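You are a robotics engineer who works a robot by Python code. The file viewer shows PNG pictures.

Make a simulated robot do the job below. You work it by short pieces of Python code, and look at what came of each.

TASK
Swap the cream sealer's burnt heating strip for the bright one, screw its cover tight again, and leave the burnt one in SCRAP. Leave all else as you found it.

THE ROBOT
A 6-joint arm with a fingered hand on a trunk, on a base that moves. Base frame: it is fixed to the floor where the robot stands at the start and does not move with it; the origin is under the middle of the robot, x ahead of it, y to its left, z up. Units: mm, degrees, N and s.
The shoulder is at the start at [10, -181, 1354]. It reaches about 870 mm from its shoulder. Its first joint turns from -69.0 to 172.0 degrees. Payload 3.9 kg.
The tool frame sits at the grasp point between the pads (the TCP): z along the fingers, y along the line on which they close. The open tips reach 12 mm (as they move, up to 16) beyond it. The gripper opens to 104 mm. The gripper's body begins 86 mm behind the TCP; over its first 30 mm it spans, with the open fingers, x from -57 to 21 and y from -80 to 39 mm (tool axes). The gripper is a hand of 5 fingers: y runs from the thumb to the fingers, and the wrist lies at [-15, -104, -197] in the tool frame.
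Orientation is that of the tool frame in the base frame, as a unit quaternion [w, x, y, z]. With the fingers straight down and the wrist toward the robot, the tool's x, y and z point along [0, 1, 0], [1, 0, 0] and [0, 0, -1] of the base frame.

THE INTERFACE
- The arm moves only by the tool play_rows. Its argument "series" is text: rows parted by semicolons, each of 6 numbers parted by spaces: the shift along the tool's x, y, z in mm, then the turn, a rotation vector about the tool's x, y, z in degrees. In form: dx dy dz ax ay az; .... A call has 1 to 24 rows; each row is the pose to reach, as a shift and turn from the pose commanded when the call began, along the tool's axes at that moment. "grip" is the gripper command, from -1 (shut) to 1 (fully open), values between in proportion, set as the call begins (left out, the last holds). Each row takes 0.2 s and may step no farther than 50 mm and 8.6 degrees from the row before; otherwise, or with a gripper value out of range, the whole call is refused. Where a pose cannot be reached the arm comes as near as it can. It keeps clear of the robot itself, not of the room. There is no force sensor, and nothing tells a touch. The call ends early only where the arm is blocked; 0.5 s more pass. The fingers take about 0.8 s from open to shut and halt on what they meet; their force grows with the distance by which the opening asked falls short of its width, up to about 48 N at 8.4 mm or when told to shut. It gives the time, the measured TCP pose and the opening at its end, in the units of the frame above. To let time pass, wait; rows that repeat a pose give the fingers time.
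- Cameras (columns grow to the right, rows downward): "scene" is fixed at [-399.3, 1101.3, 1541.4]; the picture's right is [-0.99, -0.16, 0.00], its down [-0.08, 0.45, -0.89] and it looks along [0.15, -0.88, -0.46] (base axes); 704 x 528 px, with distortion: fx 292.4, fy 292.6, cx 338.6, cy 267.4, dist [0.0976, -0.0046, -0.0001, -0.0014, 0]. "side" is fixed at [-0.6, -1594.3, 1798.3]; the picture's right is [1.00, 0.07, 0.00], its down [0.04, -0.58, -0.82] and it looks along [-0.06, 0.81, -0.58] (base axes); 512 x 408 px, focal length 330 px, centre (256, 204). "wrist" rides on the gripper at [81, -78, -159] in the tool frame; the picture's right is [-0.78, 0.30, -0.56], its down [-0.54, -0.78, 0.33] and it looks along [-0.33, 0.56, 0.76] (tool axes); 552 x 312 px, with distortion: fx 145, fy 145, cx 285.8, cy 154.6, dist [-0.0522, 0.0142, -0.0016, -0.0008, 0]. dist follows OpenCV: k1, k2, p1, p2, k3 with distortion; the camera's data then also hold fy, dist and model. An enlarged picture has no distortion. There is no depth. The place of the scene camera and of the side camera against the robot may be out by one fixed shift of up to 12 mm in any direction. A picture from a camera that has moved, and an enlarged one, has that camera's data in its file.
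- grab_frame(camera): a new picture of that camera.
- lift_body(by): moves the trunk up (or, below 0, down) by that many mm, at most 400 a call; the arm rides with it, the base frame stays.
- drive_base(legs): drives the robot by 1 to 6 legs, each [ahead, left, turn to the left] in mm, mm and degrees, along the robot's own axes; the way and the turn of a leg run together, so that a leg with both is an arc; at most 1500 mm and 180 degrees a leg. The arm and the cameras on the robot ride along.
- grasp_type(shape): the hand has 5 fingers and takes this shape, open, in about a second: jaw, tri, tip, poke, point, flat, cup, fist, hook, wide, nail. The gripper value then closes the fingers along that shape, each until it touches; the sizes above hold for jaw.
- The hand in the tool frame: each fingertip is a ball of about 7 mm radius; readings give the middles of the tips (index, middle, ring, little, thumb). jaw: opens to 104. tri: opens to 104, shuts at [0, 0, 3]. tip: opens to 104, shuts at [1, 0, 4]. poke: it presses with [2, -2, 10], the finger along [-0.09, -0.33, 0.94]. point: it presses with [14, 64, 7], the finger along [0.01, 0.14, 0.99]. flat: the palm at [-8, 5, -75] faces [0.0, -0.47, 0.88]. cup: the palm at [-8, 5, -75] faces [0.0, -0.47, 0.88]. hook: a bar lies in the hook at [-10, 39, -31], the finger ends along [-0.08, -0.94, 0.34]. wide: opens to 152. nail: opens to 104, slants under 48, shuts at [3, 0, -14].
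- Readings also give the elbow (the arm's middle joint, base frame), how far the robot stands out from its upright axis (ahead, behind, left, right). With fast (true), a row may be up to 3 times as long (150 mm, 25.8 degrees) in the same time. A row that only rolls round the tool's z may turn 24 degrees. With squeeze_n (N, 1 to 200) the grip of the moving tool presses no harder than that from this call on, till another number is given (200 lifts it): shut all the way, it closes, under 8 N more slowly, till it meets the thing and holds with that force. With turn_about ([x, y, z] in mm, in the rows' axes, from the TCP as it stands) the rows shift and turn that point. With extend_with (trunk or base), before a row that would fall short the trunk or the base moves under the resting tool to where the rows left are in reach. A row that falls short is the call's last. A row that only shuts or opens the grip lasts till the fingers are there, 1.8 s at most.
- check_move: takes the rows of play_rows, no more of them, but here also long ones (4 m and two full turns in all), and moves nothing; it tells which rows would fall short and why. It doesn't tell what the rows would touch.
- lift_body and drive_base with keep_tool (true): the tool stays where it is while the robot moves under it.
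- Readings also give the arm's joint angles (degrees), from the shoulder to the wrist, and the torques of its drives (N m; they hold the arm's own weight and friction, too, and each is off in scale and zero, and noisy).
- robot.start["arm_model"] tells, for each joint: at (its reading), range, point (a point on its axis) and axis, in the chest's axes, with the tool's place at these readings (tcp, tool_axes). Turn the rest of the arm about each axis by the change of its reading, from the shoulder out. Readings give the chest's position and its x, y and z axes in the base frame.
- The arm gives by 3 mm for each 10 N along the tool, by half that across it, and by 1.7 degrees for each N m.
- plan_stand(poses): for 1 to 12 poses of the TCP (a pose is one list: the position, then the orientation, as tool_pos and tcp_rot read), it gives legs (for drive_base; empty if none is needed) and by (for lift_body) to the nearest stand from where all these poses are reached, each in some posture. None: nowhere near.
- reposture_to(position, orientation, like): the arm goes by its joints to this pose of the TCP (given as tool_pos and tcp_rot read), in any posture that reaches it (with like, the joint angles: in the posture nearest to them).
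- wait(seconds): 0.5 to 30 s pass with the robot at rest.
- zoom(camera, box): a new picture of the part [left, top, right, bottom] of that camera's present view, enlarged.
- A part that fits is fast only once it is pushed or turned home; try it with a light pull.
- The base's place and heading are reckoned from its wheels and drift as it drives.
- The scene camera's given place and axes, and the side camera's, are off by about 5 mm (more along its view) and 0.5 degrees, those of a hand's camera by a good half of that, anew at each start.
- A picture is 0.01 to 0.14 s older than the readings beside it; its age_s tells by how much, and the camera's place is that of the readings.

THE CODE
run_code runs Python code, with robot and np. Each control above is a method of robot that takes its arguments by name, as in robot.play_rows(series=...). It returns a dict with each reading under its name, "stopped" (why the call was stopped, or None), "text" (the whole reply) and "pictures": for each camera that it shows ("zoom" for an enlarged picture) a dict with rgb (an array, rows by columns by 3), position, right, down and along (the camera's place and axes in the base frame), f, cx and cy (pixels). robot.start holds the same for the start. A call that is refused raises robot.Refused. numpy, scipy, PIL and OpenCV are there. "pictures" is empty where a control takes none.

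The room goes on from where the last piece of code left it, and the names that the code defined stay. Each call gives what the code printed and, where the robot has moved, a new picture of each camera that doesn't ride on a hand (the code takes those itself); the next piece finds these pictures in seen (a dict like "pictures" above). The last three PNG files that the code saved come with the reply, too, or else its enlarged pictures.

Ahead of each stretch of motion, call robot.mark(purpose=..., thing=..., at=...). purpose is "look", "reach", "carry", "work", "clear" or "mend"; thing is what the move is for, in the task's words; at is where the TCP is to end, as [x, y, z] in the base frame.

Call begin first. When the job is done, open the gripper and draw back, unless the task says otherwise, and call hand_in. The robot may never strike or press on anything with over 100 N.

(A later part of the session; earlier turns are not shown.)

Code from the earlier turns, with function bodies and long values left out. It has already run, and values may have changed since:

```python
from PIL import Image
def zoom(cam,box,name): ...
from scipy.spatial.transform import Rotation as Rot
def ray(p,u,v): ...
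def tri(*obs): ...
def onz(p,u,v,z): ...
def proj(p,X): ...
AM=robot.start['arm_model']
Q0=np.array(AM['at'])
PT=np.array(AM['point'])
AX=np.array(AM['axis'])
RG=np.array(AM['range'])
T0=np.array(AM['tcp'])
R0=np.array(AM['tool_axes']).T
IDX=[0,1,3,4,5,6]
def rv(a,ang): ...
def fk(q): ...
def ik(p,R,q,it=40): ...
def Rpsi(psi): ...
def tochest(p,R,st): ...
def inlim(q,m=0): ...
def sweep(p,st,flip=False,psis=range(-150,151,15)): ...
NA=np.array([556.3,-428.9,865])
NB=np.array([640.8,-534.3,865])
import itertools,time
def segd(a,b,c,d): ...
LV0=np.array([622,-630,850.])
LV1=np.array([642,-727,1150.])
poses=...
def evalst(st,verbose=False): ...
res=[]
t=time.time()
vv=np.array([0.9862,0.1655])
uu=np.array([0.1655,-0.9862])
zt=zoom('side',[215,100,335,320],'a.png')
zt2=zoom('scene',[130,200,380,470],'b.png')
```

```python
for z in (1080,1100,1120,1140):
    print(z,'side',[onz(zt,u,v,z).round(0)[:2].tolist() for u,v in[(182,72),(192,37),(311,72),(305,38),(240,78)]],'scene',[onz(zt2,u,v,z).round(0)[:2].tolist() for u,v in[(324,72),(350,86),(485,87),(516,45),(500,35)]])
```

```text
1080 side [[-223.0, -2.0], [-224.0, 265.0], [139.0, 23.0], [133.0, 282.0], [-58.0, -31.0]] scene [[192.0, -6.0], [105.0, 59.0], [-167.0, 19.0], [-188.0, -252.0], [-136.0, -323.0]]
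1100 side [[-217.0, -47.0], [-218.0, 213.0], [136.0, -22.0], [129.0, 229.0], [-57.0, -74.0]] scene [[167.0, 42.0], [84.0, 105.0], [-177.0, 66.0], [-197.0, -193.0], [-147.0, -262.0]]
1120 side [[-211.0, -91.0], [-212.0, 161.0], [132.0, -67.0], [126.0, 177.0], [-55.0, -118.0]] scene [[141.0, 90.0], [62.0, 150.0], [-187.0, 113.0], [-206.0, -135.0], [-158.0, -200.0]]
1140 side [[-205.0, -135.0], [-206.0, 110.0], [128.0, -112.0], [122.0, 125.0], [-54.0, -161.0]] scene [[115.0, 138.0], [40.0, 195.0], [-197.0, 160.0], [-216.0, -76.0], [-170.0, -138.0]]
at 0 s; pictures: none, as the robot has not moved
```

```python
def boxd(P,dz):
    # P in robot frame; rounded box
    lo=np.array([-145,-120,0]);hi=np.array([70,120,1140+dz-30]);d=np.maximum(np.maximum(lo-P,P-hi),0)
    return np.linalg.norm(d,axis=-1)-60
G={'seal':[(NA+[0,0,5],p) for p in(0,-45,-85,0,45,80)]+[(NB+[0,0,5],p) for p in(10,-50,-110)]+[(np.array([598,-482,852.]),10)],
   'park':[(np.array([505,-250,785.]),10)],
   'tray':[(np.array([600,-200,790.]),-30),(np.array([720,-182,790.]),-72)],
   'new':[(np.array([540,-100,785.]),50),(np.array([540,-17,785.]),99.5)]}
def evalg(st,poses,verbose=False):
    q=np.array([0,32,0,98,29,-56,5.]);worst=1e9
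    for p,ps in poses:
        pc,Rc,c,Rb=tochest(p,Rpsi(ps),st);q,ok=ik(pc,Rc,q,30)
        if not ok:return -99
        m=min(min(q[i]-RG[i,0],RG[i,1]-q[i]) for i in IDX if i!=3)
        m=min(m,q[3]-20,144-q[3],abs(q[5])-15)
        pts=fk(q)[2];el=c+Rb@pts[2];wr=c+Rb@pts[4]
        s=np.linspace(0,1,6)[:,None];P=(el+s*(wr-el)-[st[0],st[1],0])@Rb
        cl=boxd(P,st[3]).min()-65
        m=min(m,cl/3)
        if verbose:print(p,ps,q.round(0),el.round(0),wr.round(0),round(m),round(cl))
        worst=min(worst,m)
    return worst
res=[];t=time.time()
for dv,du,h in itertools.product((80,110,140,170),(0,50,100,150,200),(0,10,20,30)):
    xy=dv*vv+du*uu;row={}
    for g,ps in G.items():
        row[g]=max((round(evalg((xy[0],xy[1],h,dz),ps)),dz) for dz in(0,-60,-120,-180))
    res.append((min(v[0] for v in row.values()),dv,du,h,row))
res.sort(key=lambda r:-r[0]);print(time.time()-t)
for r in res[:25]:print(r)
```

```text
28.711063146591187
(-11, 80, 50, 20, {'seal': (10, 0), 'park': (26, -60), 'tray': (-11, -180), 'new': (-7, -180)})
(-20, 140, 0, 10, {'seal': (12, 0), 'park': (28, -60), 'tray': (-19, 0), 'new': (-20, -180)})
(-26, 170, 0, 10, {'seal': (4, 0), 'park': (25, -60), 'tray': (-19, 0), 'new': (-26, 0)})
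(-27, 80, 50, 0, {'seal': (7, -120), 'park': (-20, 0), 'tray': (-22, -180), 'new': (-27, -180)})
(-27, 80, 50, 10, {'seal': (12, -60), 'park': (14, -180), 'tray': (-27, -180), 'new': (-26, 0)})
(-29, 80, 100, 20, {'seal': (9, 0), 'park': (9, -120), 'tray': (-29, -60), 'new': (-24, 0)})
(-29, 110, 0, 0, {'seal': (6, -120), 'park': (15, -180), 'tray': (-26, -180), 'new': (-29, 0)})
(-33, 140, 50, 10, {'seal': (19, 0), 'park': (15, -120), 'tray': (-33, 0), 'new': (-32, 0)})
(-34, 110, 50, 10, {'seal': (15, 0), 'park': (12, -120), 'tray': (-34, -60), 'new': (-27, 0)})
(-34, 140, 0, 0, {'seal': (10, -60), 'park': (14, -120), 'tray': (-34, -180), 'new': (-28, 0)})
(-34, 170, 200, 10, {'seal': (-28, 0), 'park': (-34, -180), 'tray': (-33, -180), 'new': (-34, -180)})
(-35, 80, 100, 10, {'seal': (7, -60), 'park': (-19, -60), 'tray': (-29, -180), 'new': (-35, -180)})
(-35, 110, 50, 0, {'seal': (7, -120), 'park': (-16, -180), 'tray': (-30, -180), 'new': (-35, -180)})
(-35, 140, 200, 0, {'seal': (-35, -180), 'park': (-29, -180), 'tray': (-30, -180), 'new': (-34, -120)})
(-35, 170, 0, 0, {'seal': (16, -60), 'park': (17, -120), 'tray': (-35, 0), 'new': (-31, -120)})
(-36, 80, 100, 0, {'seal': (2, -180), 'park': (-36, 0), 'tray': (-26, -180), 'new': (-31, -180)})
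(-36, 110, 200, 0, {'seal': (-28, -180), 'park': (-36, -180), 'tray': (-33, -180), 'new': (-30, -180)})
(-37, 80, 150, 10, {'seal': (-4, -120), 'park': (-37, 0), 'tray': (-31, -180), 'new': (-37, -180)})
(-37, 170, 50, 10, {'seal': (13, 0), 'park': (11, -120), 'tray': (-34, 0), 'new': (-37, -180)})
(-39, 80, 150, 20, {'seal': (11, 0), 'park': (-22, 0), 'tray': (-34, -180), 'new': (-39, 0)})
(-39, 110, 100, 0, {'seal': (0, -180), 'park': (-36, 0), 'tray': (-35, -180), 'new': (-39, -180)})
(-41, 80, 200, 20, {'seal': (-6, 0), 'park': (-40, 0), 'tray': (-34, -180), 'new': (-41, -180)})
(-42, 80, 150, 0, {'seal': (-13, -180), 'park': (-42, 0), 'tray': (-31, -180), 'new': (-36, -180)})
(-42, 80, 200, 10, {'seal': (-15, -180), 'park': (-42, 0), 'tray': (-33, -180), 'new': (-40, -180)})
(-42, 110, 100, 10, {'seal': (8, -60), 'park': (-19, -60), 'tray': (-37, -180), 'new': (-42, 0)})
at 0 s; pictures: none, as the robot has not moved
```

```python
SEEDS=[np.array([0,32,0,98,29,-56,5.]),np.array([10,10,0,70,0,-70,50.]),np.array([10,10,0,70,20,-80,-70.]),np.array([-30,60,0,100,40,-30,10.])]
def ikbest(pc,Rc):
    for s in SEEDS:
        q,ok=ik(pc,Rc,s,30)
        q[IDX]=(q[IDX]+180)%360-180
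        if ok and q[5]<0 and q[3]>0 and abs(q[0])<100 and -60<q[1]<150:return q,True
    return q,False
def evalg(st,poses,verbose=False):
    worst=1e9
    for p,ps in poses:
        pc,Rc,c,Rb=tochest(p,Rpsi(ps),st)
        if np.linalg.norm(pc+Rc@[-15,-104,-197]-PT[1])>650: return -99
        q,ok=ikbest(pc,Rc)
        if not ok:return -99
        m=min(min(q[i]-RG[i,0],RG[i,1]-q[i]) for i in IDX if i!=3)
        m=min(m,q[3]-20,144-q[3],abs(q[5])-10)
        pts=fk(q)[2];el=c+Rb@pts[2];wr=c+Rb@pts[4]
        s=np.linspace(0,1,6)[:,None];P=(el+s*(wr-el)-[st[0],st[1],0])@Rb
        cl=boxd(P,st[3]).min()-65
        m=min(m,cl/3)
        if verbose:print(p,ps,q.round(0),el.round(0),wr.round(0),round(m),round(cl))
        worst=min(worst,m)
    return worst
G['tray']=[(np.array([720,-182,790.]),-72)];G['new']=[(np.array([540,-17,785.]),99.5)]
res=[];t=time.time()
for dv,du,h in itertools.product((80,110,140,170),(0,50,100,150),(10,20,30,40)):
    xy=dv*vv+du*uu;row={}
    for g,ps in G.items():
        row[g]=max((round(evalg((xy[0],xy[1],h,dz),ps)),dz) for dz in(0,-60,-120,-180))
    res.append((min(v[0] for v in row.values()),dv,du,h,row))
res.sort(key=lambda r:-r[0]);print(time.time()-t)
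for r in res[:20]:print(r)
```

```text
36.084938764572144
(-7, 80, 50, 20, {'seal': (15, 0), 'park': (26, -60), 'tray': (17, -60), 'new': (-7, -180)})
(-9, 80, 50, 10, {'seal': (12, -60), 'park': (14, -180), 'tray': (15, -120), 'new': (-9, -180)})
(-13, 110, 0, 10, {'seal': (10, -60), 'park': (27, -60), 'tray': (16, -60), 'new': (-13, -180)})
(-14, 110, 50, 20, {'seal': (7, 0), 'park': (26, -60), 'tray': (11, 0), 'new': (-14, -180)})
(-15, 80, 100, 20, {'seal': (14, 0), 'park': (9, -120), 'tray': (16, -120), 'new': (-15, -180)})
(-17, 110, 50, 10, {'seal': (15, 0), 'park': (12, -120), 'tray': (15, -60), 'new': (-17, -180)})
(-19, 80, 100, 10, {'seal': (7, -60), 'park': (-19, -60), 'tray': (11, -120), 'new': (-10, 0)})
(-19, 110, 100, 10, {'seal': (8, -60), 'park': (-19, -60), 'tray': (11, -60), 'new': (-19, -180)})
(-20, 140, 0, 10, {'seal': (12, 0), 'park': (28, -60), 'tray': (10, 0), 'new': (-20, -180)})
(-22, 80, 150, 20, {'seal': (11, 0), 'park': (-22, 0), 'tray': (14, -120), 'new': (-14, -180)})
(-24, 110, 100, 20, {'seal': (-5, 0), 'park': (9, -120), 'tray': (9, -180), 'new': (-24, -180)})
(-24, 110, 150, 20, {'seal': (8, 0), 'park': (-24, 0), 'tray': (9, -60), 'new': (-23, -180)})
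(-26, 140, 50, 10, {'seal': (19, 0), 'park': (15, -120), 'tray': (9, 0), 'new': (-26, -180)})
(-26, 170, 0, 10, {'seal': (9, 0), 'park': (25, -60), 'tray': (0, 0), 'new': (-26, 0)})
(-27, 140, 100, 10, {'seal': (7, 0), 'park': (-19, -120), 'tray': (5, -180), 'new': (-27, -180)})
(-31, 140, 150, 20, {'seal': (-7, 0), 'park': (-27, 0), 'tray': (3, 0), 'new': (-31, -180)})
(-34, 170, 50, 10, {'seal': (18, 0), 'park': (11, -120), 'tray': (-3, 0), 'new': (-34, -180)})
(-35, 170, 100, 10, {'seal': (9, 0), 'park': (-19, -180), 'tray': (-2, 0), 'new': (-35, -180)})
(-37, 80, 150, 10, {'seal': (-4, -120), 'park': (-37, 0), 'tray': (5, -180), 'new': (-9, 0)})
(-39, 110, 150, 10, {'seal': (-9, -60), 'park': (-39, 0), 'tray': (5, -120), 'new': (-20, 0)})
at 0 s; pictures: none, as the robot has not moved
```

```python
res=[];t=time.time()
for dv,du,h in itertools.product((60,90,120,150),(-60,-30,0,30,60),(10,17,24,31)):
    xy=dv*vv+du*uu;row={}
    for g,ps in G.items():
        row[g]=max((round(evalg((xy[0],xy[1],h,dz),ps)),dz) for dz in(0,-60,-120,-180,-260))
    res.append((min(v[0] for v in row.values()),dv,du,h,row))
res.sort(key=lambda r:-r[0]);print(time.time()-t)
for r in res[:14]:print(r)
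_,dv,du,h,row=res[0];xy=dv*vv+du*uu
for g,ps in G.items():
    for dz in {0,row[g][1]}:
        print(g,dz);evalg((xy[0],xy[1],h,dz),ps,True)
```

```text
66.06922006607056
(0, 60, 60, 24, {'seal': (11, 0), 'park': (30, -60), 'tray': (22, -120), 'new': (0, -180)})
(-2, 60, 30, 10, {'seal': (6, -120), 'park': (18, -180), 'tray': (17, -180), 'new': (-2, 0)})
(-2, 120, 0, 17, {'seal': (2, 0), 'park': (29, -60), 'tray': (13, -180), 'new': (-2, -180)})
(-3, 60, 60, 10, {'seal': (5, -60), 'park': (9, -260), 'tray': (14, -180), 'new': (-3, 0)})
(-7, 90, 30, 17, {'seal': (7, 0), 'park': (28, -60), 'tray': (18, -60), 'new': (-7, -260)})
(-8, 90, 0, 10, {'seal': (-7, -60), 'park': (24, -60), 'tray': (20, -120), 'new': (-8, -180)})
(-9, 90, 60, 17, {'seal': (18, 0), 'park': (18, -120), 'tray': (17, -180), 'new': (-9, -260)})
(-9, 120, 30, 17, {'seal': (9, 0), 'park': (27, -60), 'tray': (12, 0), 'new': (-9, -260)})
(-11, 60, 30, 24, {'seal': (-11, 0), 'park': (32, -60), 'tray': (24, -120), 'new': (10, -180)})
(-11, 60, 60, 17, {'seal': (-11, 0), 'park': (22, -120), 'tray': (21, -180), 'new': (-6, -180)})
(-11, 90, 30, 10, {'seal': (13, -60), 'park': (21, -120), 'tray': (17, -120), 'new': (-11, -180)})
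(-11, 90, 60, 10, {'seal': (11, -60), 'park': (11, -180), 'tray': (14, -120), 'new': (-11, -260)})
(-11, 150, -30, 10, {'seal': (-2, 0), 'park': (29, 0), 'tray': (11, 0), 'new': (-11, -180)})
(-12, 120, 60, 17, {'seal': (10, 0), 'park': (16, -60), 'tray': (10, 0), 'new': (-12, -260)})
seal 0
[ 556.3 -428.9  870. ] 0 [-48.  69.   0.  97.   5. -23.  83.] [ 217. -524. 1255.] [ 452. -444. 1067.] 13 264
[ 556.3 -428.9  870. ] -45 [-26.  48.   0. 102.   6. -69.  92.] [ 188. -469. 1144.] [ 472. -366. 1067.] 40 189
[ 556.3 -428.9  870. ] -85 [ -7.  36.   0.  92.   1. -97. 109.] [ 229. -393. 1085.] [ 532. -326. 1067.] 18 134
[ 556.3 -428.9  870. ] 0 [-48.  69.   0.  97.   5. -23.  83.] [ 217. -524. 1255.] [ 452. -444. 1067.] 13 264
[ 556.3 -428.9  870. ] 45 [-39.  81.   0.  88. 126. -21. -60.] [ 276. -517. 1296.] [ 493. -513. 1067.] 11 307
[ 556.3 -428.9  870. ] 80 [-12.  65.   0.  71. 109. -66. -89.] [ 276. -488. 1212.] [ 553. -534. 1067.] 49 253
[ 640.8 -534.3  870. ] 10 [-14.  63.   0.  67.  80. -31. -15.] [ 267. -487. 1204.] [ 541. -567. 1067.] 21 248
[ 640.8 -534.3  870. ] -50 [ -7.  50.   0.  73.  15. -58.  77.] [ 259. -445. 1141.] [ 562. -464. 1067.] 48 195
[ 640.8 -534.3  870. ] -110 [ 30.  37.   0.  35.  -3. -85. 110.] [ 378. -332. 1140.] [ 662. -431. 1067.] 15 157
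[ 598. -482.  852.] 10 [-30.  64.   0.  84.  55. -21.  17.] [ 229. -505. 1214.] [ 498. -515. 1049.] 11 251
park 0
[ 505. -250.  785.] 10 [-23.  20.   0. 102.   4. -43.  26.] [ 113. -360. 1059.] [ 405. -283.  982.] 19 57
park -60
[ 505. -250.  785.] 10 [-27.  27.   0. 114.   6. -52.  32.] [ 117. -395. 1018.] [ 405. -283.  982.] 30 90
tray 0
tray -120
[ 720. -182.  790.] -72 [ 38.   5.   0.  49. -33. -90.  94.] [ 372. -147.  994.] [673. -87. 987.] 22 66
new 0
[540. -17. 785.] 99.5 [ 16.   4.   0.  74.  40. -82. -79.] [ 272. -188. 1046.] [ 572. -118.  982.] -6 -18
new -180
[540. -17. 785.] 99.5 [  18.    7.    0.  105.   45. -107.  -57.] [ 289. -198.  872.] [ 572. -117.  982.] 0 1
at 0 s; pictures: none, as the robot has not moved
```

```python
def quat(R):
    x,y,z,w=Rot.from_matrix(R).as_quat();return [float(w),float(x),float(y),float(z)]
def P7(p,ps): return [float(v) for v in p]+quat(Rpsi(ps))
allp=[P7(NA,-70),P7(NA,0),P7(NA,80),P7(NB,10),P7(NB,-100),P7([598,-482,852],10),P7([505,-250,785],10),P7([720,-182,790],-72),P7([540,-17,785],99.5)]
r=robot.plan_stand(poses=allp);print(r['text'])
r=robot.plan_stand(poses=allp[:-1]);print(r['text'])
r=robot.plan_stand(poses=allp[:-2]);print(r['text'])
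r=robot.plan_stand(poses=allp[-2:]);print(r['text'])
r=robot.plan_stand(poses=allp[:-1]+[P7([540,-17,785],-80.5)]);print(r['text'])
```

```text
legs: [[150.0, 0.0, 0.0]]
by: -100.0
legs: [[150.0, 0.0, 0.0]]
by: -100.0
legs: [[150.0, -75.0, 0.0], [0.0, 0.0, 15.0]]
by: 0.0
legs: [[150.0, 75.0, 0.0]]
by: -200.0
legs: None
by: None
at 0 s; pictures: scene, side
```

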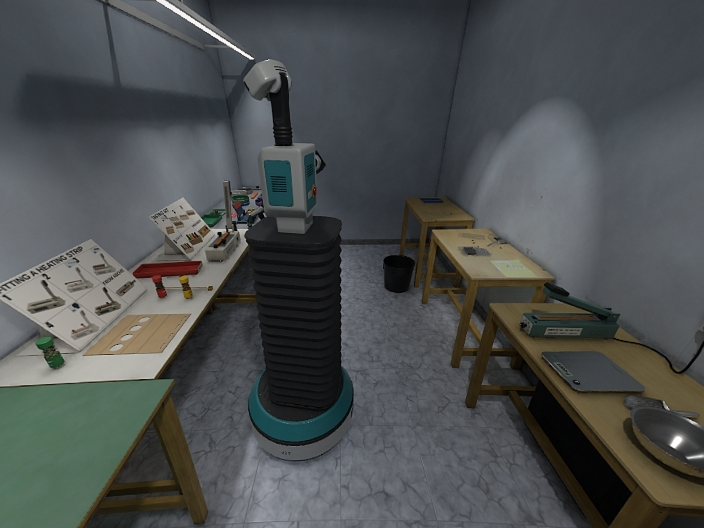

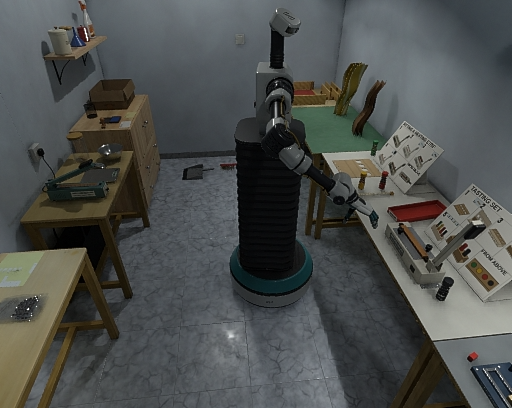

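```python
def stroke(N,st,lo,hi):
    pc,Rc,c,Rb=tochest(N,Rpsi(0),st);q0,ok=ikbest(pc,Rc)
    if not ok:return 0,0,99
    lim=[0,0];rate=0
    for k,(sg,end) in enumerate(((-1,lo),(1,hi))):
        q=q0.copy()
        for ps in range(sg*10,end+sg,sg*10):
            pc,Rc,c,Rb=tochest(N,Rpsi(ps),st);q1,ok=ik(pc,Rc,q,15)
            pts=fk(q1)[2];el=c+Rb@pts[2];wr=c+Rb@pts[4];s=np.linspace(0,1,6)[:,None];P=(el+s*(wr-el)-[st[0],st[1],0])@Rb
            if not(ok and inlim(q1,4) and q1[3]>25 and boxd(P,st[3]).min()>75):break
            rate=max(rate,np.abs(q1-q).max()/10);q=q1;lim[k]=ps
    return lim[0],lim[1],round(rate,1)
res=[];t=time.time()
for dv,du,h,dz in itertools.product((90,120,150),(60,100,140,180),(0,10,20),(0,-50,-100)):
    xy=dv*vv+du*uu;st=(xy[0],xy[1],h,dz)
    a=stroke(NA+[0,0,5],st,-130,110);b=stroke(NB+[0,0,5],st,-130,20)
    pk=evalg(st,[(np.array([510,-215,785.]),10)]);tr=evalg(st,G['tray'])
    view=244-(0.848*xy[0]+0.529*xy[1])
    res.append((dv,du,h,dz,a,b,round(pk),round(tr),round(view)))
print(time.time()-t)
for r in res:
    if r[6]>0 and r[4][2]<2.6 and r[5][2]<2.6:print(r)
```

```text
17.4124858379364
at 0 s; pictures: none, as the robot has not moved
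```

```python
for r in res:
    if r[6]>-6 and r[4][2]<4.1 and r[5][2]<4.1 and r[5][0]<=-80 and r[5][1]>=10:print(r)
```

```text
at 0 s; pictures: none, as the robot has not moved
```

```python
for r in res[::3]:print(r)
```

```text
(90, 60, 0, 0, (-40, 100, np.float64(1.3)), (-90, 20, np.float64(1.7)), -34, -99, 184)
(90, 60, 10, 0, (-120, 110, np.float64(1.7)), (-100, 20, np.float64(1.7)), -17, -99, 184)
(90, 60, 20, 0, (-110, 110, np.float64(5.4)), (-120, 20, np.float64(2.4)), 0, -9, 184)
(90, 100, 0, 0, (-20, 110, np.float64(1.2)), (-100, 20, np.float64(1.5)), -42, -99, 199)
(90, 100, 10, 0, (-80, 110, np.float64(1.5)), (-120, 20, np.float64(1.6)), -31, -99, 199)
(90, 100, 20, 0, (-100, 110, np.float64(3.2)), (-130, 20, np.float64(2.4)), -15, -99, 199)
(90, 140, 0, 0, (0, 110, np.float64(1.1)), (-110, 20, np.float64(1.3)), -42, -99, 214)
(90, 140, 10, 0, (-40, 110, np.float64(1.4)), (-130, 20, np.float64(1.6)), -42, -99, 214)
(90, 140, 20, 0, (-90, 110, np.float64(2.4)), (-130, 20, np.float64(2.2)), -30, -99, 214)
(90, 180, 0, 0, (0, 0, 0), (-40, 20, np.float64(1.3)), -42, -99, 229)
(90, 180, 10, 0, (-20, 110, np.float64(1.2)), (-130, 20, np.float64(1.4)), -42, -99, 229)
(90, 180, 20, 0, (-60, 110, np.float64(1.8)), (-130, 20, np.float64(1.9)), -42, -99, 229)
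(120, 60, 0, 0, (-50, 110, np.float64(1.3)), (-100, 20, np.float64(1.5)), -33, -99, 156)
(120, 60, 10, 0, (-110, 110, np.float64(1.9)), (-120, 20, np.float64(1.8)), -17, -18, 156)
(120, 60, 20, 0, (0, 0, 99), (-130, 20, np.float64(3.0)), -1, 10, 156)
(120, 100, 0, 0, (-30, 100, np.float64(1.2)), (-110, 20, np.float64(1.4)), -42, -99, 171)
(120, 100, 10, 0, (-110, 110, np.float64(1.7)), (-130, 20, np.float64(1.7)), -32, -99, 171)
(120, 100, 20, 0, (-100, 10, np.float64(1.1)), (-130, 20, np.float64(3.1)), -17, 10, 171)
(120, 140, 0, 0, (-10, 100, np.float64(1.1)), (-120, 20, np.float64(1.3)), -42, -99, 187)
(120, 140, 10, 0, (-40, 110, np.float64(1.5)), (-130, 20, np.float64(1.6)), -42, -99, 187)
(120, 140, 20, 0, (-90, 110, np.float64(3.8)), (-130, 20, np.float64(2.6)), -33, 8, 187)
(120, 180, 0, 0, (0, 100, np.float64(1.0)), (-40, 20, np.float64(1.2)), -42, -99, 202)
(120, 180, 10, 0, (-20, 110, np.float64(1.3)), (-130, 20, np.float64(1.5)), -42, -99, 202)
(120, 180, 20, 0, (-60, 110, np.float64(2.3)), (-110, 20, np.float64(2.0)), -42, -2, 202)
(150, 60, 0, 0, (-60, 100, np.float64(1.4)), (-120, 20, np.float64(1.5)), -32, -99, 128)
(150, 60, 10, 0, (-110, 110, np.float64(2.3)), (-130, 20, np.float64(1.9)), -17, 6, 128)
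(150, 60, 20, 0, (0, 0, 99), (-130, 20, np.float64(4.6)), -2, -2, 128)
(150, 100, 0, 0, (-30, 100, np.float64(1.3)), (-130, 20, np.float64(1.4)), -42, -99, 144)
(150, 100, 10, 0, (-100, 110, np.float64(2.0)), (-130, 20, np.float64(1.9)), -33, 7, 144)
(150, 100, 20, 0, (0, 0, 99), (-130, 20, np.float64(5.6)), -20, -3, 144)
(150, 140, 0, 0, (-10, 100, np.float64(1.1)), (-130, 20, np.float64(1.4)), -42, -99, 159)
(150, 140, 10, 0, (-50, 110, np.float64(1.6)), (-130, 20, np.float64(1.7)), -42, 4, 159)
(150, 140, 20, 0, (-90, 10, np.float64(1.1)), (-120, 20, np.float64(2.9)), -36, -2, 159)
(150, 180, 0, 0, (0, 100, np.float64(1.0)), (-40, 20, np.float64(1.3)), -42, -99, 174)
(150, 180, 10, 0, (-20, 110, np.float64(1.4)), (-120, 20, np.float64(1.5)), -42, -7, 174)
(150, 180, 20, 0, (-60, 60, np.float64(2.8)), (-110, 20, np.float64(1.9)), -42, 2, 174)
at 0 s; pictures: none, as the robot has not moved
```

```python
res=[];t=time.time()
for dv,du,h,dz in itertools.product((70,100,130),(30,60,90,120),(12,18,24),(-40,-90,-140)):
    xy=dv*vv+du*uu;st=(xy[0],xy[1],h,dz)
    pk=evalg(st,[(np.array([510,-215,785.]),10)])
    if pk<-3:continue
    a=stroke(NA+[0,0,5],st,-130,110);b=stroke(NB+[0,0,5],st,-130,20)
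    tr=evalg(st,G['tray']);nw=evalg(st,G['new'])
    view=244-(0.848*xy[0]+0.529*xy[1])
    print(dv,du,h,dz,np.array(a),np.array(b),'park',round(pk),'tray',round(tr),'new',round(nw),'view',round(view))
```

```text
70 30 12 -40 [-110.  110.    2.] [-100.    20.     1.8] park -1 tray -99 new -10 view 191
70 30 12 -90 [ 0  0 99] [-110.    20.     1.7] park 3 tray 3 new -10 view 191
70 30 12 -140 [ 0  0 99] [-120.    20.     1.7] park 7 tray 19 new -9 view 191
70 30 18 -40 [ 0  0 99] [-110.    20.     2.1] park 12 tray -6 new -8 view 191
70 30 18 -90 [ 0  0 99] [-120.    20.     2.3] park 19 tray 18 new -8 view 191
70 30 18 -140 [ 0  0 99] [ 0  0 99] park 19 tray 22 new -6 view 191
70 30 24 -40 [ 0  0 99] [-120.    20.     3.3] park 24 tray 13 new -1 view 191
70 30 24 -90 [ 0  0 99] [ 0  0 99] park 25 tray 21 new 1 view 191
70 30 24 -140 [ 0  0 99] [ 0  0 99] park 16 tray 21 new 5 view 191
70 60 18 -40 [-100.     0.     1.4] [-120.    20.     2.1] park -1 tray -9 new -13 view 202
70 60 18 -90 [ 0  0 99] [-130.    20.     2.4] park 4 tray 16 new -13 view 202
70 60 18 -140 [ 0  0 99] [ 0  0 99] park 9 tray 21 new -11 view 202
70 60 24 -40 [ 0  0 99] [-130.    20.     3.9] park 12 tray 11 new -8 view 202
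70 60 24 -90 [ 0  0 99] [ 0  0 99] park 20 tray 19 new -7 view 202
70 60 24 -140 [ 0  0 99] [ 0  0 99] park 15 tray 19 new -4 view 202
70 90 24 -40 [ 0  0 99] [-130.    20.     4.5] park -1 tray 9 new -14 view 214
70 90 24 -90 [ 0  0 99] [ 0  0 99] park 3 tray 18 new -14 view 214
70 90 24 -140 [ 0  0 99] [ 0  0 99] park 9 tray 18 new -12 view 214
100 30 12 -40 [-100.   110.     2.8] [-110.    20.     1.9] park 0 tray 5 new -19 view 163
100 30 12 -90 [ 0  0 99] [-120.    20.     1.9] park 5 tray 16 new -20 view 163
100 30 12 -140 [ 0  0 99] [-130.    20.     2.1] park 10 tray 16 new -18 view 163
100 30 18 -40 [ 0  0 99] [-120.    20.     2.5] park 12 tray 16 new -15 view 163
100 30 18 -90 [ 0  0 99] [ 0  0 99] park 21 tray 13 new -14 view 163
100 30 18 -140 [ 0  0 99] [ 0  0 99] park 14 tray 13 new -12 view 163
100 30 24 -40 [ 0  0 99] [ 0  0 99] park 24 tray 13 new -3 view 163
100 30 24 -90 [ 0  0 99] [ 0  0 99] park 21 tray 12 new -1 view 163
100 30 24 -140 [ 0  0 99] [ 0  0 99] park 13 tray 14 new 3 view 163
100 60 18 -40 [ 0  0 99] [-130.    20.     2.5] park -1 tray 15 new -21 view 174
100 60 18 -90 [ 0  0 99] [ 0  0 99] park 4 tray 12 new -22 view 174
100 60 18 -140 [ 0  0 99] [ 0  0 99] park 10 tray 12 new -20 view 174
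100 60 24 -40 [ 0  0 99] [ 0  0 99] park 11 tray 11 new -13 view 174
100 60 24 -90 [ 0  0 99] [ 0  0 99] park 19 tray 10 new -11 view 174
100 60 24 -140 [ 0  0 99] [ 0  0 99] park 12 tray 11 new -9 view 174
100 90 24 -90 [ 0  0 99] [ 0  0 99] park 1 tray 8 new -21 view 186
100 90 24 -140 [ 0  0 99] [ 0  0 99] park 7 tray 9 new -20 view 186
130 30 12 -40 [ 0  0 99] [-130.    20.     2.1] park 1 tray 8 new -28 view 135
130 30 12 -90 [ 0  0 99] [-130.    20.     2.5] park 6 tray 6 new -28 view 135
130 30 12 -140 [ 0  0 99] [ 0  0 99] park 13 tray 6 new -26 view 135
130 30 18 -40 [ 0  0 99] [-130.    20.     4.2] park 13 tray 5 new -18 view 135
130 30 18 -90 [ 0  0 99] [ 0  0 99] park 19 tray 4 new -18 view 135
130 30 18 -140 [ 0  0 99] [ 0  0 99] park 11 tray 5 new -16 view 135
130 30 24 -40 [ 0  0 99] [ 0  0 99] park 24 tray 5 new -4 view 135
130 30 24 -90 [ 0  0 99] [ 0  0 99] park 19 tray 5 new -1 view 135
130 30 24 -140 [ 0  0 99] [ 0  0 99] park 10 tray 7 new 2 view 135
130 60 18 -40 [ 0  0 99] [-130.    10.     3.8] park -2 tray 3 new -28 view 147
130 60 18 -90 [ 0  0 99] [ 0  0 99] park 3 tray 2 new -28 view 147
130 60 18 -140 [ 0  0 99] [ 0  0 99] park 10 tray 3 new -28 view 147
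130 60 24 -40 [ 0  0 99] [ 0  0 99] park 9 tray 2 new -15 view 147
130 60 24 -90 [ 0  0 99] [ 0  0 99] park 17 tray 1 new -14 view 147
130 60 24 -140 [ 0  0 99] [ 0  0 99] park 8 tray 3 new -12 view 147
130 90 24 -90 [ 0  0 99] [ 0  0 99] park -2 tray -1 new -26 view 158
130 90 24 -140 [ 0  0 99] [ 0  0 99] park 4 tray 1 new -26 view 158
at 0 s; pictures: none, as the robot has not moved
```

```python
def Rq(q):
    w,x,y,z=q;return Rot.from_quat([x,y,z,w]).as_matrix()
cur={'p':np.array(robot.start['tool_pos']),'R':Rq(robot.start['tcp_rot'])}
def rowstr(poses,p0,R0_):
    return '; '.join(' '.join('%.3f'%v for v in np.r_[R0_.T@(np.array(p)-p0),np.degrees(Rot.from_matrix(R0_.T@R).as_rotvec())]) for p,R in poses)
def virt(st,p,ps):
    Rb=Rot.from_euler('z',st[2],degrees=True).as_matrix()
    return Rb.T@(np.array(p,float)-[st[0],st[1],st[3]]),Rb.T@Rpsi(ps)
for dv,du,h in [(100,60,10),(100,30,12)]:
  xy=dv*vv+du*uu;st=(xy[0],xy[1],h,0);print('stand',st)
  for p,ps in [([510,-215,785],10),([510,-215,785],35),([520,-260,800],40)]:
    evalg(st,[(np.array(p,float),ps)],True)
    r=robot.check_move(series=rowstr([virt(st,p,ps)],cur['p'],cur['R']));print(r['text'])
```

```text
stand (np.float64(108.54999999999998), np.float64(-42.622), 10, 0)
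[ 510. -215.  785.] 10 [-14.   1.   0. 101.   1. -50.   0.] [ 102. -240. 1026.] [ 410. -248.  982.] -17 -52
would fall short: row 1 (row 1: joint 6 at its end (1 is at the shoulder); short by 262.0 mm and 0.0 degrees; another posture of the arm reaches the last pose; with extend_with the robot looks for a place from which the rows are in reach)
fingertips at the last pose, as now bent (base frame): [[422.0, -232.0, 783.0], [423.0, -249.0, 782.0], [423.0, -266.0, 786.0], [421.0, -281.0, 805.0], [305.0, -238.0, 784.0]]
[ 510. -215.  785.] 35 [-12.  10.   0. 102.  26. -56. -28.] [ 123. -287. 1030.] [ 433. -287.  982.] 0 -1
every row is in reach
fingertips at the last pose, as now bent (base frame): [[414.0, -208.0, 783.0], [422.0, -223.0, 782.0], [430.0, -238.0, 786.0], [434.0, -253.0, 805.0], [311.0, -263.0, 785.0]]
[ 520. -260.  800.] 40 [-11.  21.   0. 102.  39. -57. -31.] [ 139. -346. 1046.] [ 450. -339.  997.] 20 59
every row is in reach
fingertips at the last pose, as now bent (base frame): [[414.0, -250.0, 798.0], [423.0, -264.0, 797.0], [432.0, -279.0, 801.0], [437.0, -292.0, 820.0], [315.0, -313.0, 800.0]]
stand (np.float64(103.585), np.float64(-13.035999999999998), 12, 0)
[ 510. -215.  785.] 10 [-16.   9.   0. 102.   6. -49.   5.] [ 103. -255. 1032.] [ 410. -248.  982.] -3 -9
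would fall short: row 1 (row 1: joint 6 at its end (1 is at the shoulder); short by 222.0 mm and 3.0 degrees; another posture of the arm reaches the last pose; with extend_with the robot looks for a place from which the rows are in reach)
fingertips at the last pose, as now bent (base frame): [[413.0, -276.0, 783.0], [413.0, -293.0, 782.0], [412.0, -310.0, 787.0], [410.0, -325.0, 806.0], [296.0, -278.0, 785.0]]
[ 510. -215.  785.] 35 [-14.  18.   0. 102.  32. -53. -25.] [ 125. -301. 1042.] [ 433. -287.  982.] 14 42
every row is in reach
fingertips at the last pose, as now bent (base frame): [[406.0, -252.0, 783.0], [413.0, -267.0, 782.0], [420.0, -283.0, 786.0], [424.0, -298.0, 805.0], [300.0, -304.0, 785.0]]
[ 520. -260.  800.] 40 [-14.  29.   0. 101.  45. -52. -29.] [ 143. -357. 1067.] [ 450. -339.  997.] 33 100
every row is in reach
fingertips at the last pose, as now bent (base frame): [[403.0, -294.0, 799.0], [412.0, -308.0, 798.0], [420.0, -323.0, 802.0], [426.0, -338.0, 821.0], [303.0, -354.0, 800.0]]
at 0 s; pictures: scene, side
```

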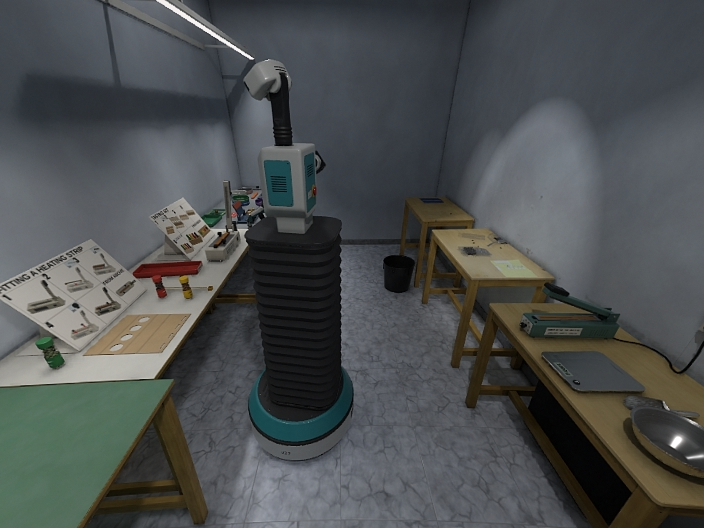

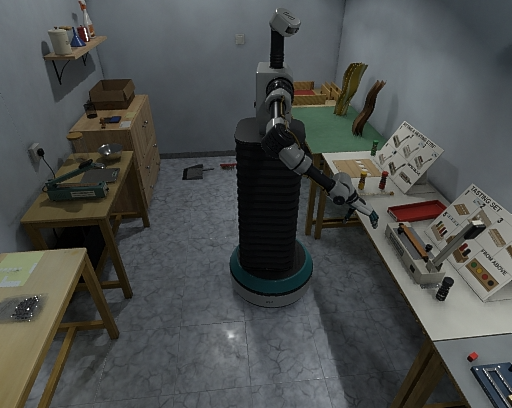

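```python
def chk(st,p,ps):
    evalg(st,[(np.array(p,float),ps)],True)
    r=robot.check_move(series=rowstr([virt(st,p,ps)],cur['p'],cur['R']));print('    ',r['text'].split('fingertips')[0].strip())
S=(80,-15,12)
for dz in(-30,):
    st=S+(dz,)
    for N,lo,hi in((NA,-130,130),(NB,-130,30)):
        print(dz,stroke(N+[0,0,5],st,lo,hi))
    for ps in(-100,-60,-30,0,20,40,60,90):evalg(st,[(NA+[0,0,5],ps)],True)
    for ps in(-100,-60,-30,0,20):evalg(st,[(NB+[0,0,5],ps)],True)
    chk(st,[510,-215,785],10);chk(st,[510,-215,785],20)
for dz in(-30,-130):
    st=S+(dz,);print(dz)
    chk(st,[540,-17,785],99.5);chk(st,[540,-17,900],99.5);chk(st,[720,-182,790],-72);chk(st,[720,-182,790],108)
```

```text
-30 (-110, 110, np.float64(2.0))
-30 (-100, 30, np.float64(2.1))
[ 556.3 -428.9  870. ] -100 [  13.   24.    0.   80.  -13. -104.  102.] [ 252. -304. 1037.] [ 560. -323. 1067.] 11 77
[ 556.3 -428.9  870. ] -60 [ -2.  32.   0.  96.  -4. -83.  76.] [ 182. -361. 1043.] [ 491. -346. 1067.] 32 114
[ 556.3 -428.9  870. ] -30 [-13.  44.   0. 101.  11. -63.  59.] [ 149. -423. 1085.] [ 458. -390. 1067.] 43 168
[ 556.3 -428.9  870. ] 0 [-21.  56.   0. 100.  35. -42.  31.] [ 148. -471. 1143.] [ 452. -444. 1067.] 32 221
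[ 556.3 -428.9  870. ] 20 [-20.  62.   0.  97.  62. -37.  -3.] [ 164. -485. 1169.] [ 463. -479. 1067.] 27 243
[ 556.3 -428.9  870. ] 40 [-11.  62.   0.  89.  86. -47. -41.] [ 187. -480. 1168.] [ 486. -508. 1067.] 37 243
[ 556.3 -428.9  870. ] 60 [  1.  57.   0.  78.  91. -67. -67.] [ 218. -459. 1146.] [ 517. -527. 1067.] 48 224
[ 556.3 -428.9  870. ] 90 [ 22.  47.   0.  59.  80. -96. -99.] [ 287. -409. 1129.] [ 571. -533. 1067.] 19 192
[ 640.8 -534.3  870. ] -100 [ 40.  29.   0.  33. -16. -79.  96.] [ 366. -306. 1122.] [ 644. -429. 1067.] 13 148
[ 640.8 -534.3  870. ] -60 [ 18.  36.   0.  62.   1. -67.  64.] [ 278. -362. 1081.] [ 576. -451. 1067.] 42 141
[ 640.8 -534.3  870. ] -30 [ 10.  44.   0.  69.  23. -53.  35.] [ 245. -404. 1096.] [ 543. -495. 1067.] 43 170
[ 640.8 -534.3  870. ] 0 [ 12.  50.   0.  64.  55. -48. -10.] [ 251. -426. 1122.] [ 536. -549. 1067.] 38 196
[ 640.8 -534.3  870. ] 20 [ 23.  50.   0.  49.  71. -57. -47.] [ 288. -419. 1142.] [ 548. -584. 1067.] 29 203
[ 510. -215.  785.] 10 [-12.  10.   0. 104.   7. -55.   5.] [  99. -259. 1000.] [ 410. -248.  982.] -1 -2
     would fall short: row 1 (row 1: joint 6 at its end (1 is at the shoulder); short by 210.0 mm and 3.0 degrees; another posture of the arm reaches the last pose; with extend_with the robot looks for a place from which the rows are in reach)
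[ 510. -215.  785.] 20 [-12.  14.   0. 105.  17. -55.  -6.] [ 106. -280. 1005.] [ 417. -265.  982.] 6 19
     would fall short: row 1 (row 1: joint 6 at its end (1 is at the shoulder); short by 177.0 mm and 6.0 degrees; another posture of the arm reaches the last pose; with extend_with the robot looks for a place from which the rows are in reach)
-30
[540. -17. 785.] 99.5 [ 20.  -4.   0.  74.  33. -91. -84.] [ 262. -141. 1025.] [ 572. -118.  982.] -11 -33
     every row is in reach
[540. -17. 900.] 99.5 [  21.   -5.    0.   94.   34. -109.  -72.] [ 266. -135. 1029.] [ 572. -118. 1097.] -10 -31
     every row is in reach
     would fall short: row 1 (row 1: joint 6 at its end (1 is at the shoulder); short by 307.0 mm and 82.0 degrees; the last pose is in reach with the trunk moved by -100.0 mm; with extend_with the robot looks for a place from which the rows are in reach)
     would fall short: row 1 (row 1: joint 3 at its end (1 is at the shoulder); short by 91.0 mm and 27.0 degrees; the last pose is in reach with the trunk moved by -200.0 mm; with extend_with the robot looks for a place from which the rows are in reach)
-130
[540. -17. 785.] 99.5 [  21.   -5.    0.   92.   34. -107.  -74.] [ 264. -136.  927.] [ 572. -118.  982.] -11 -33
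     every row is in reach
[540. -17. 900.] 99.5 [  28.   -5.    0.  105.   39. -122.  -61.] [ 296. -127.  946.] [ 572. -118. 1097.] -7 -2
     every row is in reach
[ 720. -182.  790.] -72 [ 44.  -4.   0.  40. -40. -84.  91.] [ 369. -120. 1009.] [673. -87. 987.] 19 73
     would fall short: row 1 (row 1: joint 6 at its end (1 is at the shoulder); short by 290.0 mm and 82.0 degrees; another posture of the arm reaches the last pose; with extend_with the robot looks for a place from which the rows are in reach)
     would fall short: row 1 (row 1: joint 3 at its end (1 is at the shoulder); short by 50.0 mm and 16.0 degrees; the last pose is in reach with the trunk moved by -150.0 mm; with extend_with the robot looks for a place from which the rows are in reach)
at 0 s; pictures: scene, side
```

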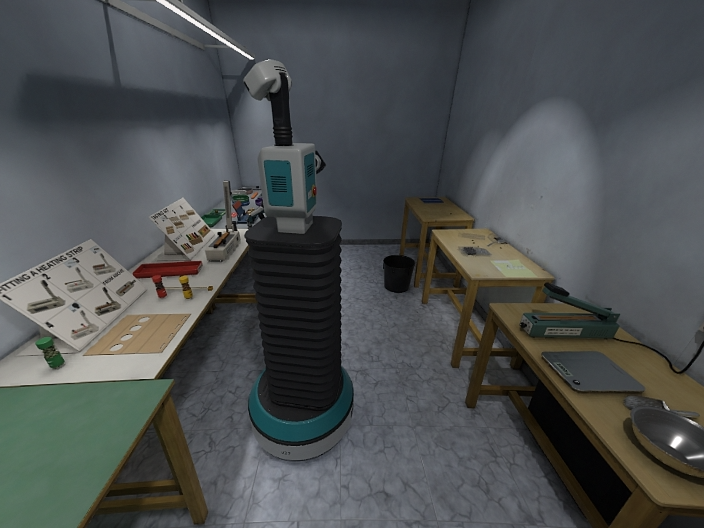

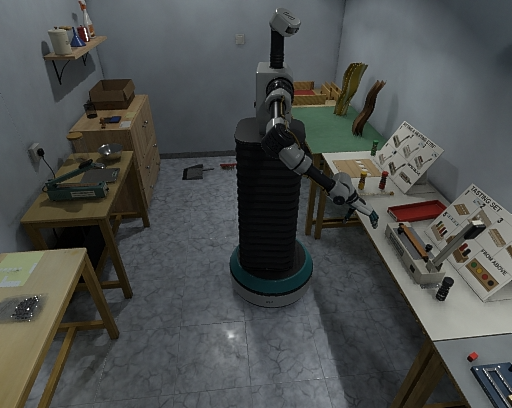

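```python
LOG=[]
def upd(r,show=True):
    global last
    last=r;LOG.append({k:v for k,v in r.items() if k not in('pictures','text','arm_model')})
    if show:print('t',r['clock'],'stop',r['stopped'],'pos',r['tool_pos'],'psi %.2f'%psi_of(Rq(r['tcp_rot'])),'tilt',Rq(r['tcp_rot'])[:2,2].round(4).tolist(),'open',r['opening'],'q',r['joint angles'],'tq',r['joint torques'])
    return r
def psi_of(R): return np.degrees(np.arctan2(R[1,1],R[0,1]))
p1=np.array([379.5,-504,965.]);ps1=-25
pc,Rc,c,Rb=tochest(p1,Rpsi(ps1),(0,2.3,0,0));q1,ok=ikbest(pc,Rc);print(q1,ok)
# inspect the joint-space way
for s in np.linspace(0,1,6):
    p,R,_,_=fk(Q0+s*(q1-Q0));print((c+p).round(0),R[:,2].round(2))
assert ok
robot.mark(purpose='reach',thing='near thumb nut of the cover',at=[556,-429,965])
r=upd(robot.reposture_to(position=p1.tolist(),orientation=quat(Rpsi(ps1)),like=[float(v) for v in q1]));print(r['text'])
```

```text
[-41.    84.85   0.   108.99  22.76 -36.67  82.95] False
[ 363. -489.  934.] [-0.   -0.01 -1.  ]
[ 409. -457.  976.] [ 0.19  0.08 -0.98]
[ 439. -456. 1009.] [ 0.31  0.1  -0.95]
[ 448. -475. 1018.] [ 0.33  0.05 -0.94]
[ 429. -495.  999.] [ 0.22  0.   -0.97]
[ 381. -498.  962.] [-0.01  0.01 -1.  ]
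Traceback (most recent call last):
  File "code22", line 14, in <module>
    assert ok
           ^^
AssertionError
at 0 s; pictures: none, as the robot has not moved
```

```python
for z in(930,945):
  for ps1 in(-12,-30,-45,-60):
    p1=np.array([379.5,-504,z]);pc,Rc,c,Rb=tochest(p1,Rpsi(ps1),(0,2.3,0,0));q1,ok=ikbest(pc,Rc);print(z,ps1,q1,ok)
p1=np.array([379.5,-504,940.]);ps1=-45
pc,Rc,c,Rb=tochest(p1,Rpsi(ps1),(0,2.3,0,0));q1,ok=ikbest(pc,Rc)
for s in np.linspace(0,1,6):
    p,R,_,_=fk(Q0+s*(q1-Q0));print((c+p).round(0),R[:,2].round(2))
```

```text
930 -12 [-26.93  66.14   0.   104.11  35.7  -37.91  41.3 ] True
930 -30 [-20.92  56.74   0.   105.87  22.3  -53.78  56.56] True
930 -45 [-14.44  48.16   0.   105.62  13.59 -67.4   64.43] True
930 -60 [ -7.73  40.32   0.   103.43   5.4  -79.41  71.21] True
945 -12 [-33.51  74.79   0.   105.56  33.51 -32.6   52.26] True
945 -30 [-23.58  61.8    0.   108.    23.74 -53.06  61.13] True
945 -45 [-15.57  51.49   0.   107.92  15.67 -68.47  66.73] True
945 -60 [ -8.04  42.55   0.   105.71   7.34 -81.36  72.2 ] True
[ 363. -489.  934.] [-0.   -0.01 -1.  ]
[ 436. -468.  995.] [ 0.36  0.05 -0.93]
[ 471. -499. 1045.] [ 0.57 -0.05 -0.82]
[ 463. -543. 1048.] [ 0.54 -0.19 -0.82]
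[ 427. -554. 1002.] [ 0.32 -0.19 -0.93]
[ 379. -504.  940.] [ 0. -0. -1.]
at 0 s; pictures: none, as the robot has not moved
```

```python
p1=np.array([379.5,-504,935.]);ps1=-22
pc,Rc,c,Rb=tochest(p1,Rpsi(ps1),(0,2.3,0,0));q1,ok=ikbest(pc,Rc);print(q1,ok);assert ok
robot.mark(purpose='reach',thing='near thumb nut of the cover',at=[556,-429,935])
r=upd(robot.reposture_to(position=p1.tolist(),orientation=quat(Rpsi(ps1)),like=[float(v) for v in q1]))
r=upd(robot.grasp_type(shape='tri'));print(r['text'])
```

```text
[-25.08  63.04   0.   105.96  27.74 -45.84  52.88] True
t 4.0 stop None pos [379.6, -504.2, 934.6] psi -22.02 tilt [0.0033, 0.0022] open 103.8 q [-26.3, 64.6, 0.0, 106.8, 27.1, -45.4, 55.1] tq [4.66, 12.12, -0.43, 4.66, -1.32, 0.36, -0.15]
t 4.9 stop None pos [379.4, -504.2, 934.5] psi -22.02 tilt [0.0022, 0.0039] open 102.2 q [-26.3, 64.6, 0.0, 106.8, 27.1, -45.4, 55.2] tq [5.4, 11.8, -0.6, 4.27, -1.26, 0.38, -0.23]
clock: 4.9
tool_pos: [379.4, -504.2, 934.5]
tcp_rot: [-0.001, 0.829, 0.559, 0.002]
opening: 102.2
shape: tri
fingertips: [[8.6, 58.3, 3.0], [-9.0, 58.9, 3.5], [-24.8, -6.7, -50.9], [-37.7, -9.0, -55.3], [-0.2, -58.1, 1.9]]
joint angles: [-26.3, 64.6, 0.0, 106.8, 27.1, -45.4, 55.2]
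joint torques: [5.4, 11.8, -0.6, 4.27, -1.26, 0.38, -0.23]
elbow: [-25.7, -481.8, 1211.9]
trunk travel left (down, up): [-457.0, 0.0]
robot x, y, heading: [0.1, 2.3, 0.0]
stands out: [450.0, 284.0, 284.0, 571.0]
chest position: [-30.9, -6.4, 1353.1]
chest axes: [[1.0, 0.0, 0.0003], [0.0, 1.0, 0.0041], [-0.0003, -0.0041, 1.0]]
at 5 s; pictures: scene, side
```

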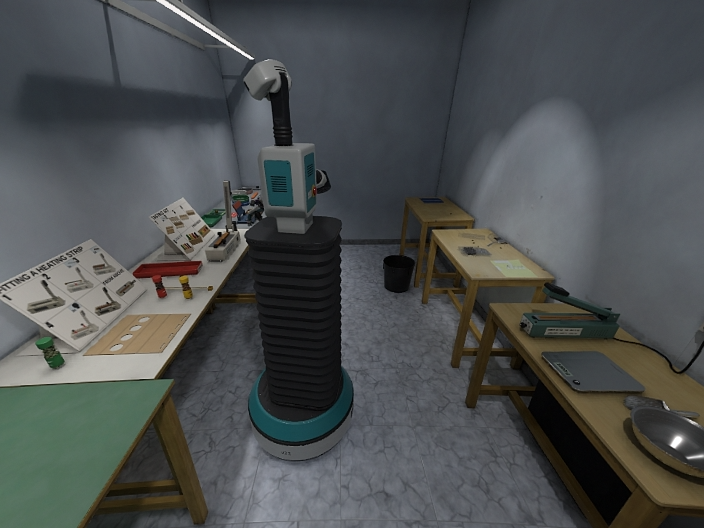

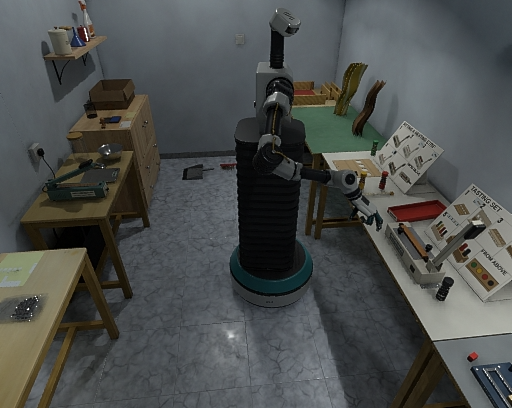

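```python
def zq(cam,box): return robot.zoom(camera=cam,box=[float(b) for b in box])['pictures']['zoom']
REF={'scene':zq('scene',[205,226,245,256]),'side':zq('side',[390,216,445,264]),'sceneF':seen['scene'],'sideF':seen['side']}
Image.fromarray(REF['scene']['rgb']).save('a.png')
robot.mark(purpose='reach',thing='near thumb nut of the cover',at=[556,-429,935])
r=upd(robot.drive_base(legs=[[78,-25,12]]));print(r['text'])
def wfull(name=None,s=2):
    p=robot.grab_frame(camera='wrist')['pictures']['wrist']
    if name:Image.fromarray(p['rgb']).resize((552*s,312*s),Image.LANCZOS).save(name)
    return p
w=wfull('b.png')
def zat(cam,X,hw,name=None,full=None,s=1):
    if full is None: full=robot.grab_frame(camera=cam)['pictures'][cam]
    u,v=proj(full,X);H,W=full['rgb'].shape[:2];hh=hw*H/W
    u=np.clip(u,hw,W-hw);v=np.clip(v,hh,H-hh)
    rr=robot.zoom(camera=cam,box=[int(round(b)) for b in(u-hw,v-hh,u+hw,v+hh)]);p=rr['pictures']['zoom']
    p['tp']=np.array(last['tool_pos']);p['tR']=Rq(last['tcp_rot'])
    if name:
        im=Image.fromarray(p['rgb'])
        if s!=1:im=im.resize((im.width*s,im.height*s),Image.LANCZOS)
        im.save(name)
    return p
wa1=zat('wrist',NA,46,'c.png',s=2)
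```

```text
t 6.8 stop None pos [557.7, -429.2, 935.6] psi -9.82 tilt [0.0, 0.0] open 102.2 q [-26.1, 64.5, 0.0, 106.9, 27.2, -45.8, 54.9] tq [5.27, 12.65, -0.41, 4.4, -1.3, 0.44, -0.14]
clock: 6.8
tool_pos: [557.7, -429.2, 935.6]
tcp_rot: [0.0, 0.765, 0.644, 0.0]
opening: 102.2
shape: tri
fingertips: [[8.6, 58.3, 3.0], [-9.0, 58.9, 3.5], [-25.4, -7.3, -54.9], [-35.8, -9.6, -60.5], [0.4, -59.4, 2.6]]
joint angles: [-26.1, 64.5, 0.0, 106.9, 27.2, -45.8, 54.9]
joint torques: [5.27, 12.65, -0.41, 4.4, -1.3, 0.44, -0.14]
elbow: [156.5, -493.1, 1212.3]
trunk travel left (down, up): [-457.0, 0.0]
robot x, y, heading: [81.1, -16.1, 12.2]
stands out: [450.0, 324.0, 284.0, 570.0]
chest position: [51.6, -27.5, 1353.3]
chest axes: [[0.9777, 0.2099, 0.0001], [-0.2099, 0.9777, 0.004], [0.0007, -0.004, 1.0]]
at 7 s; pictures: scene, side, a.png, b.png, c.png
```

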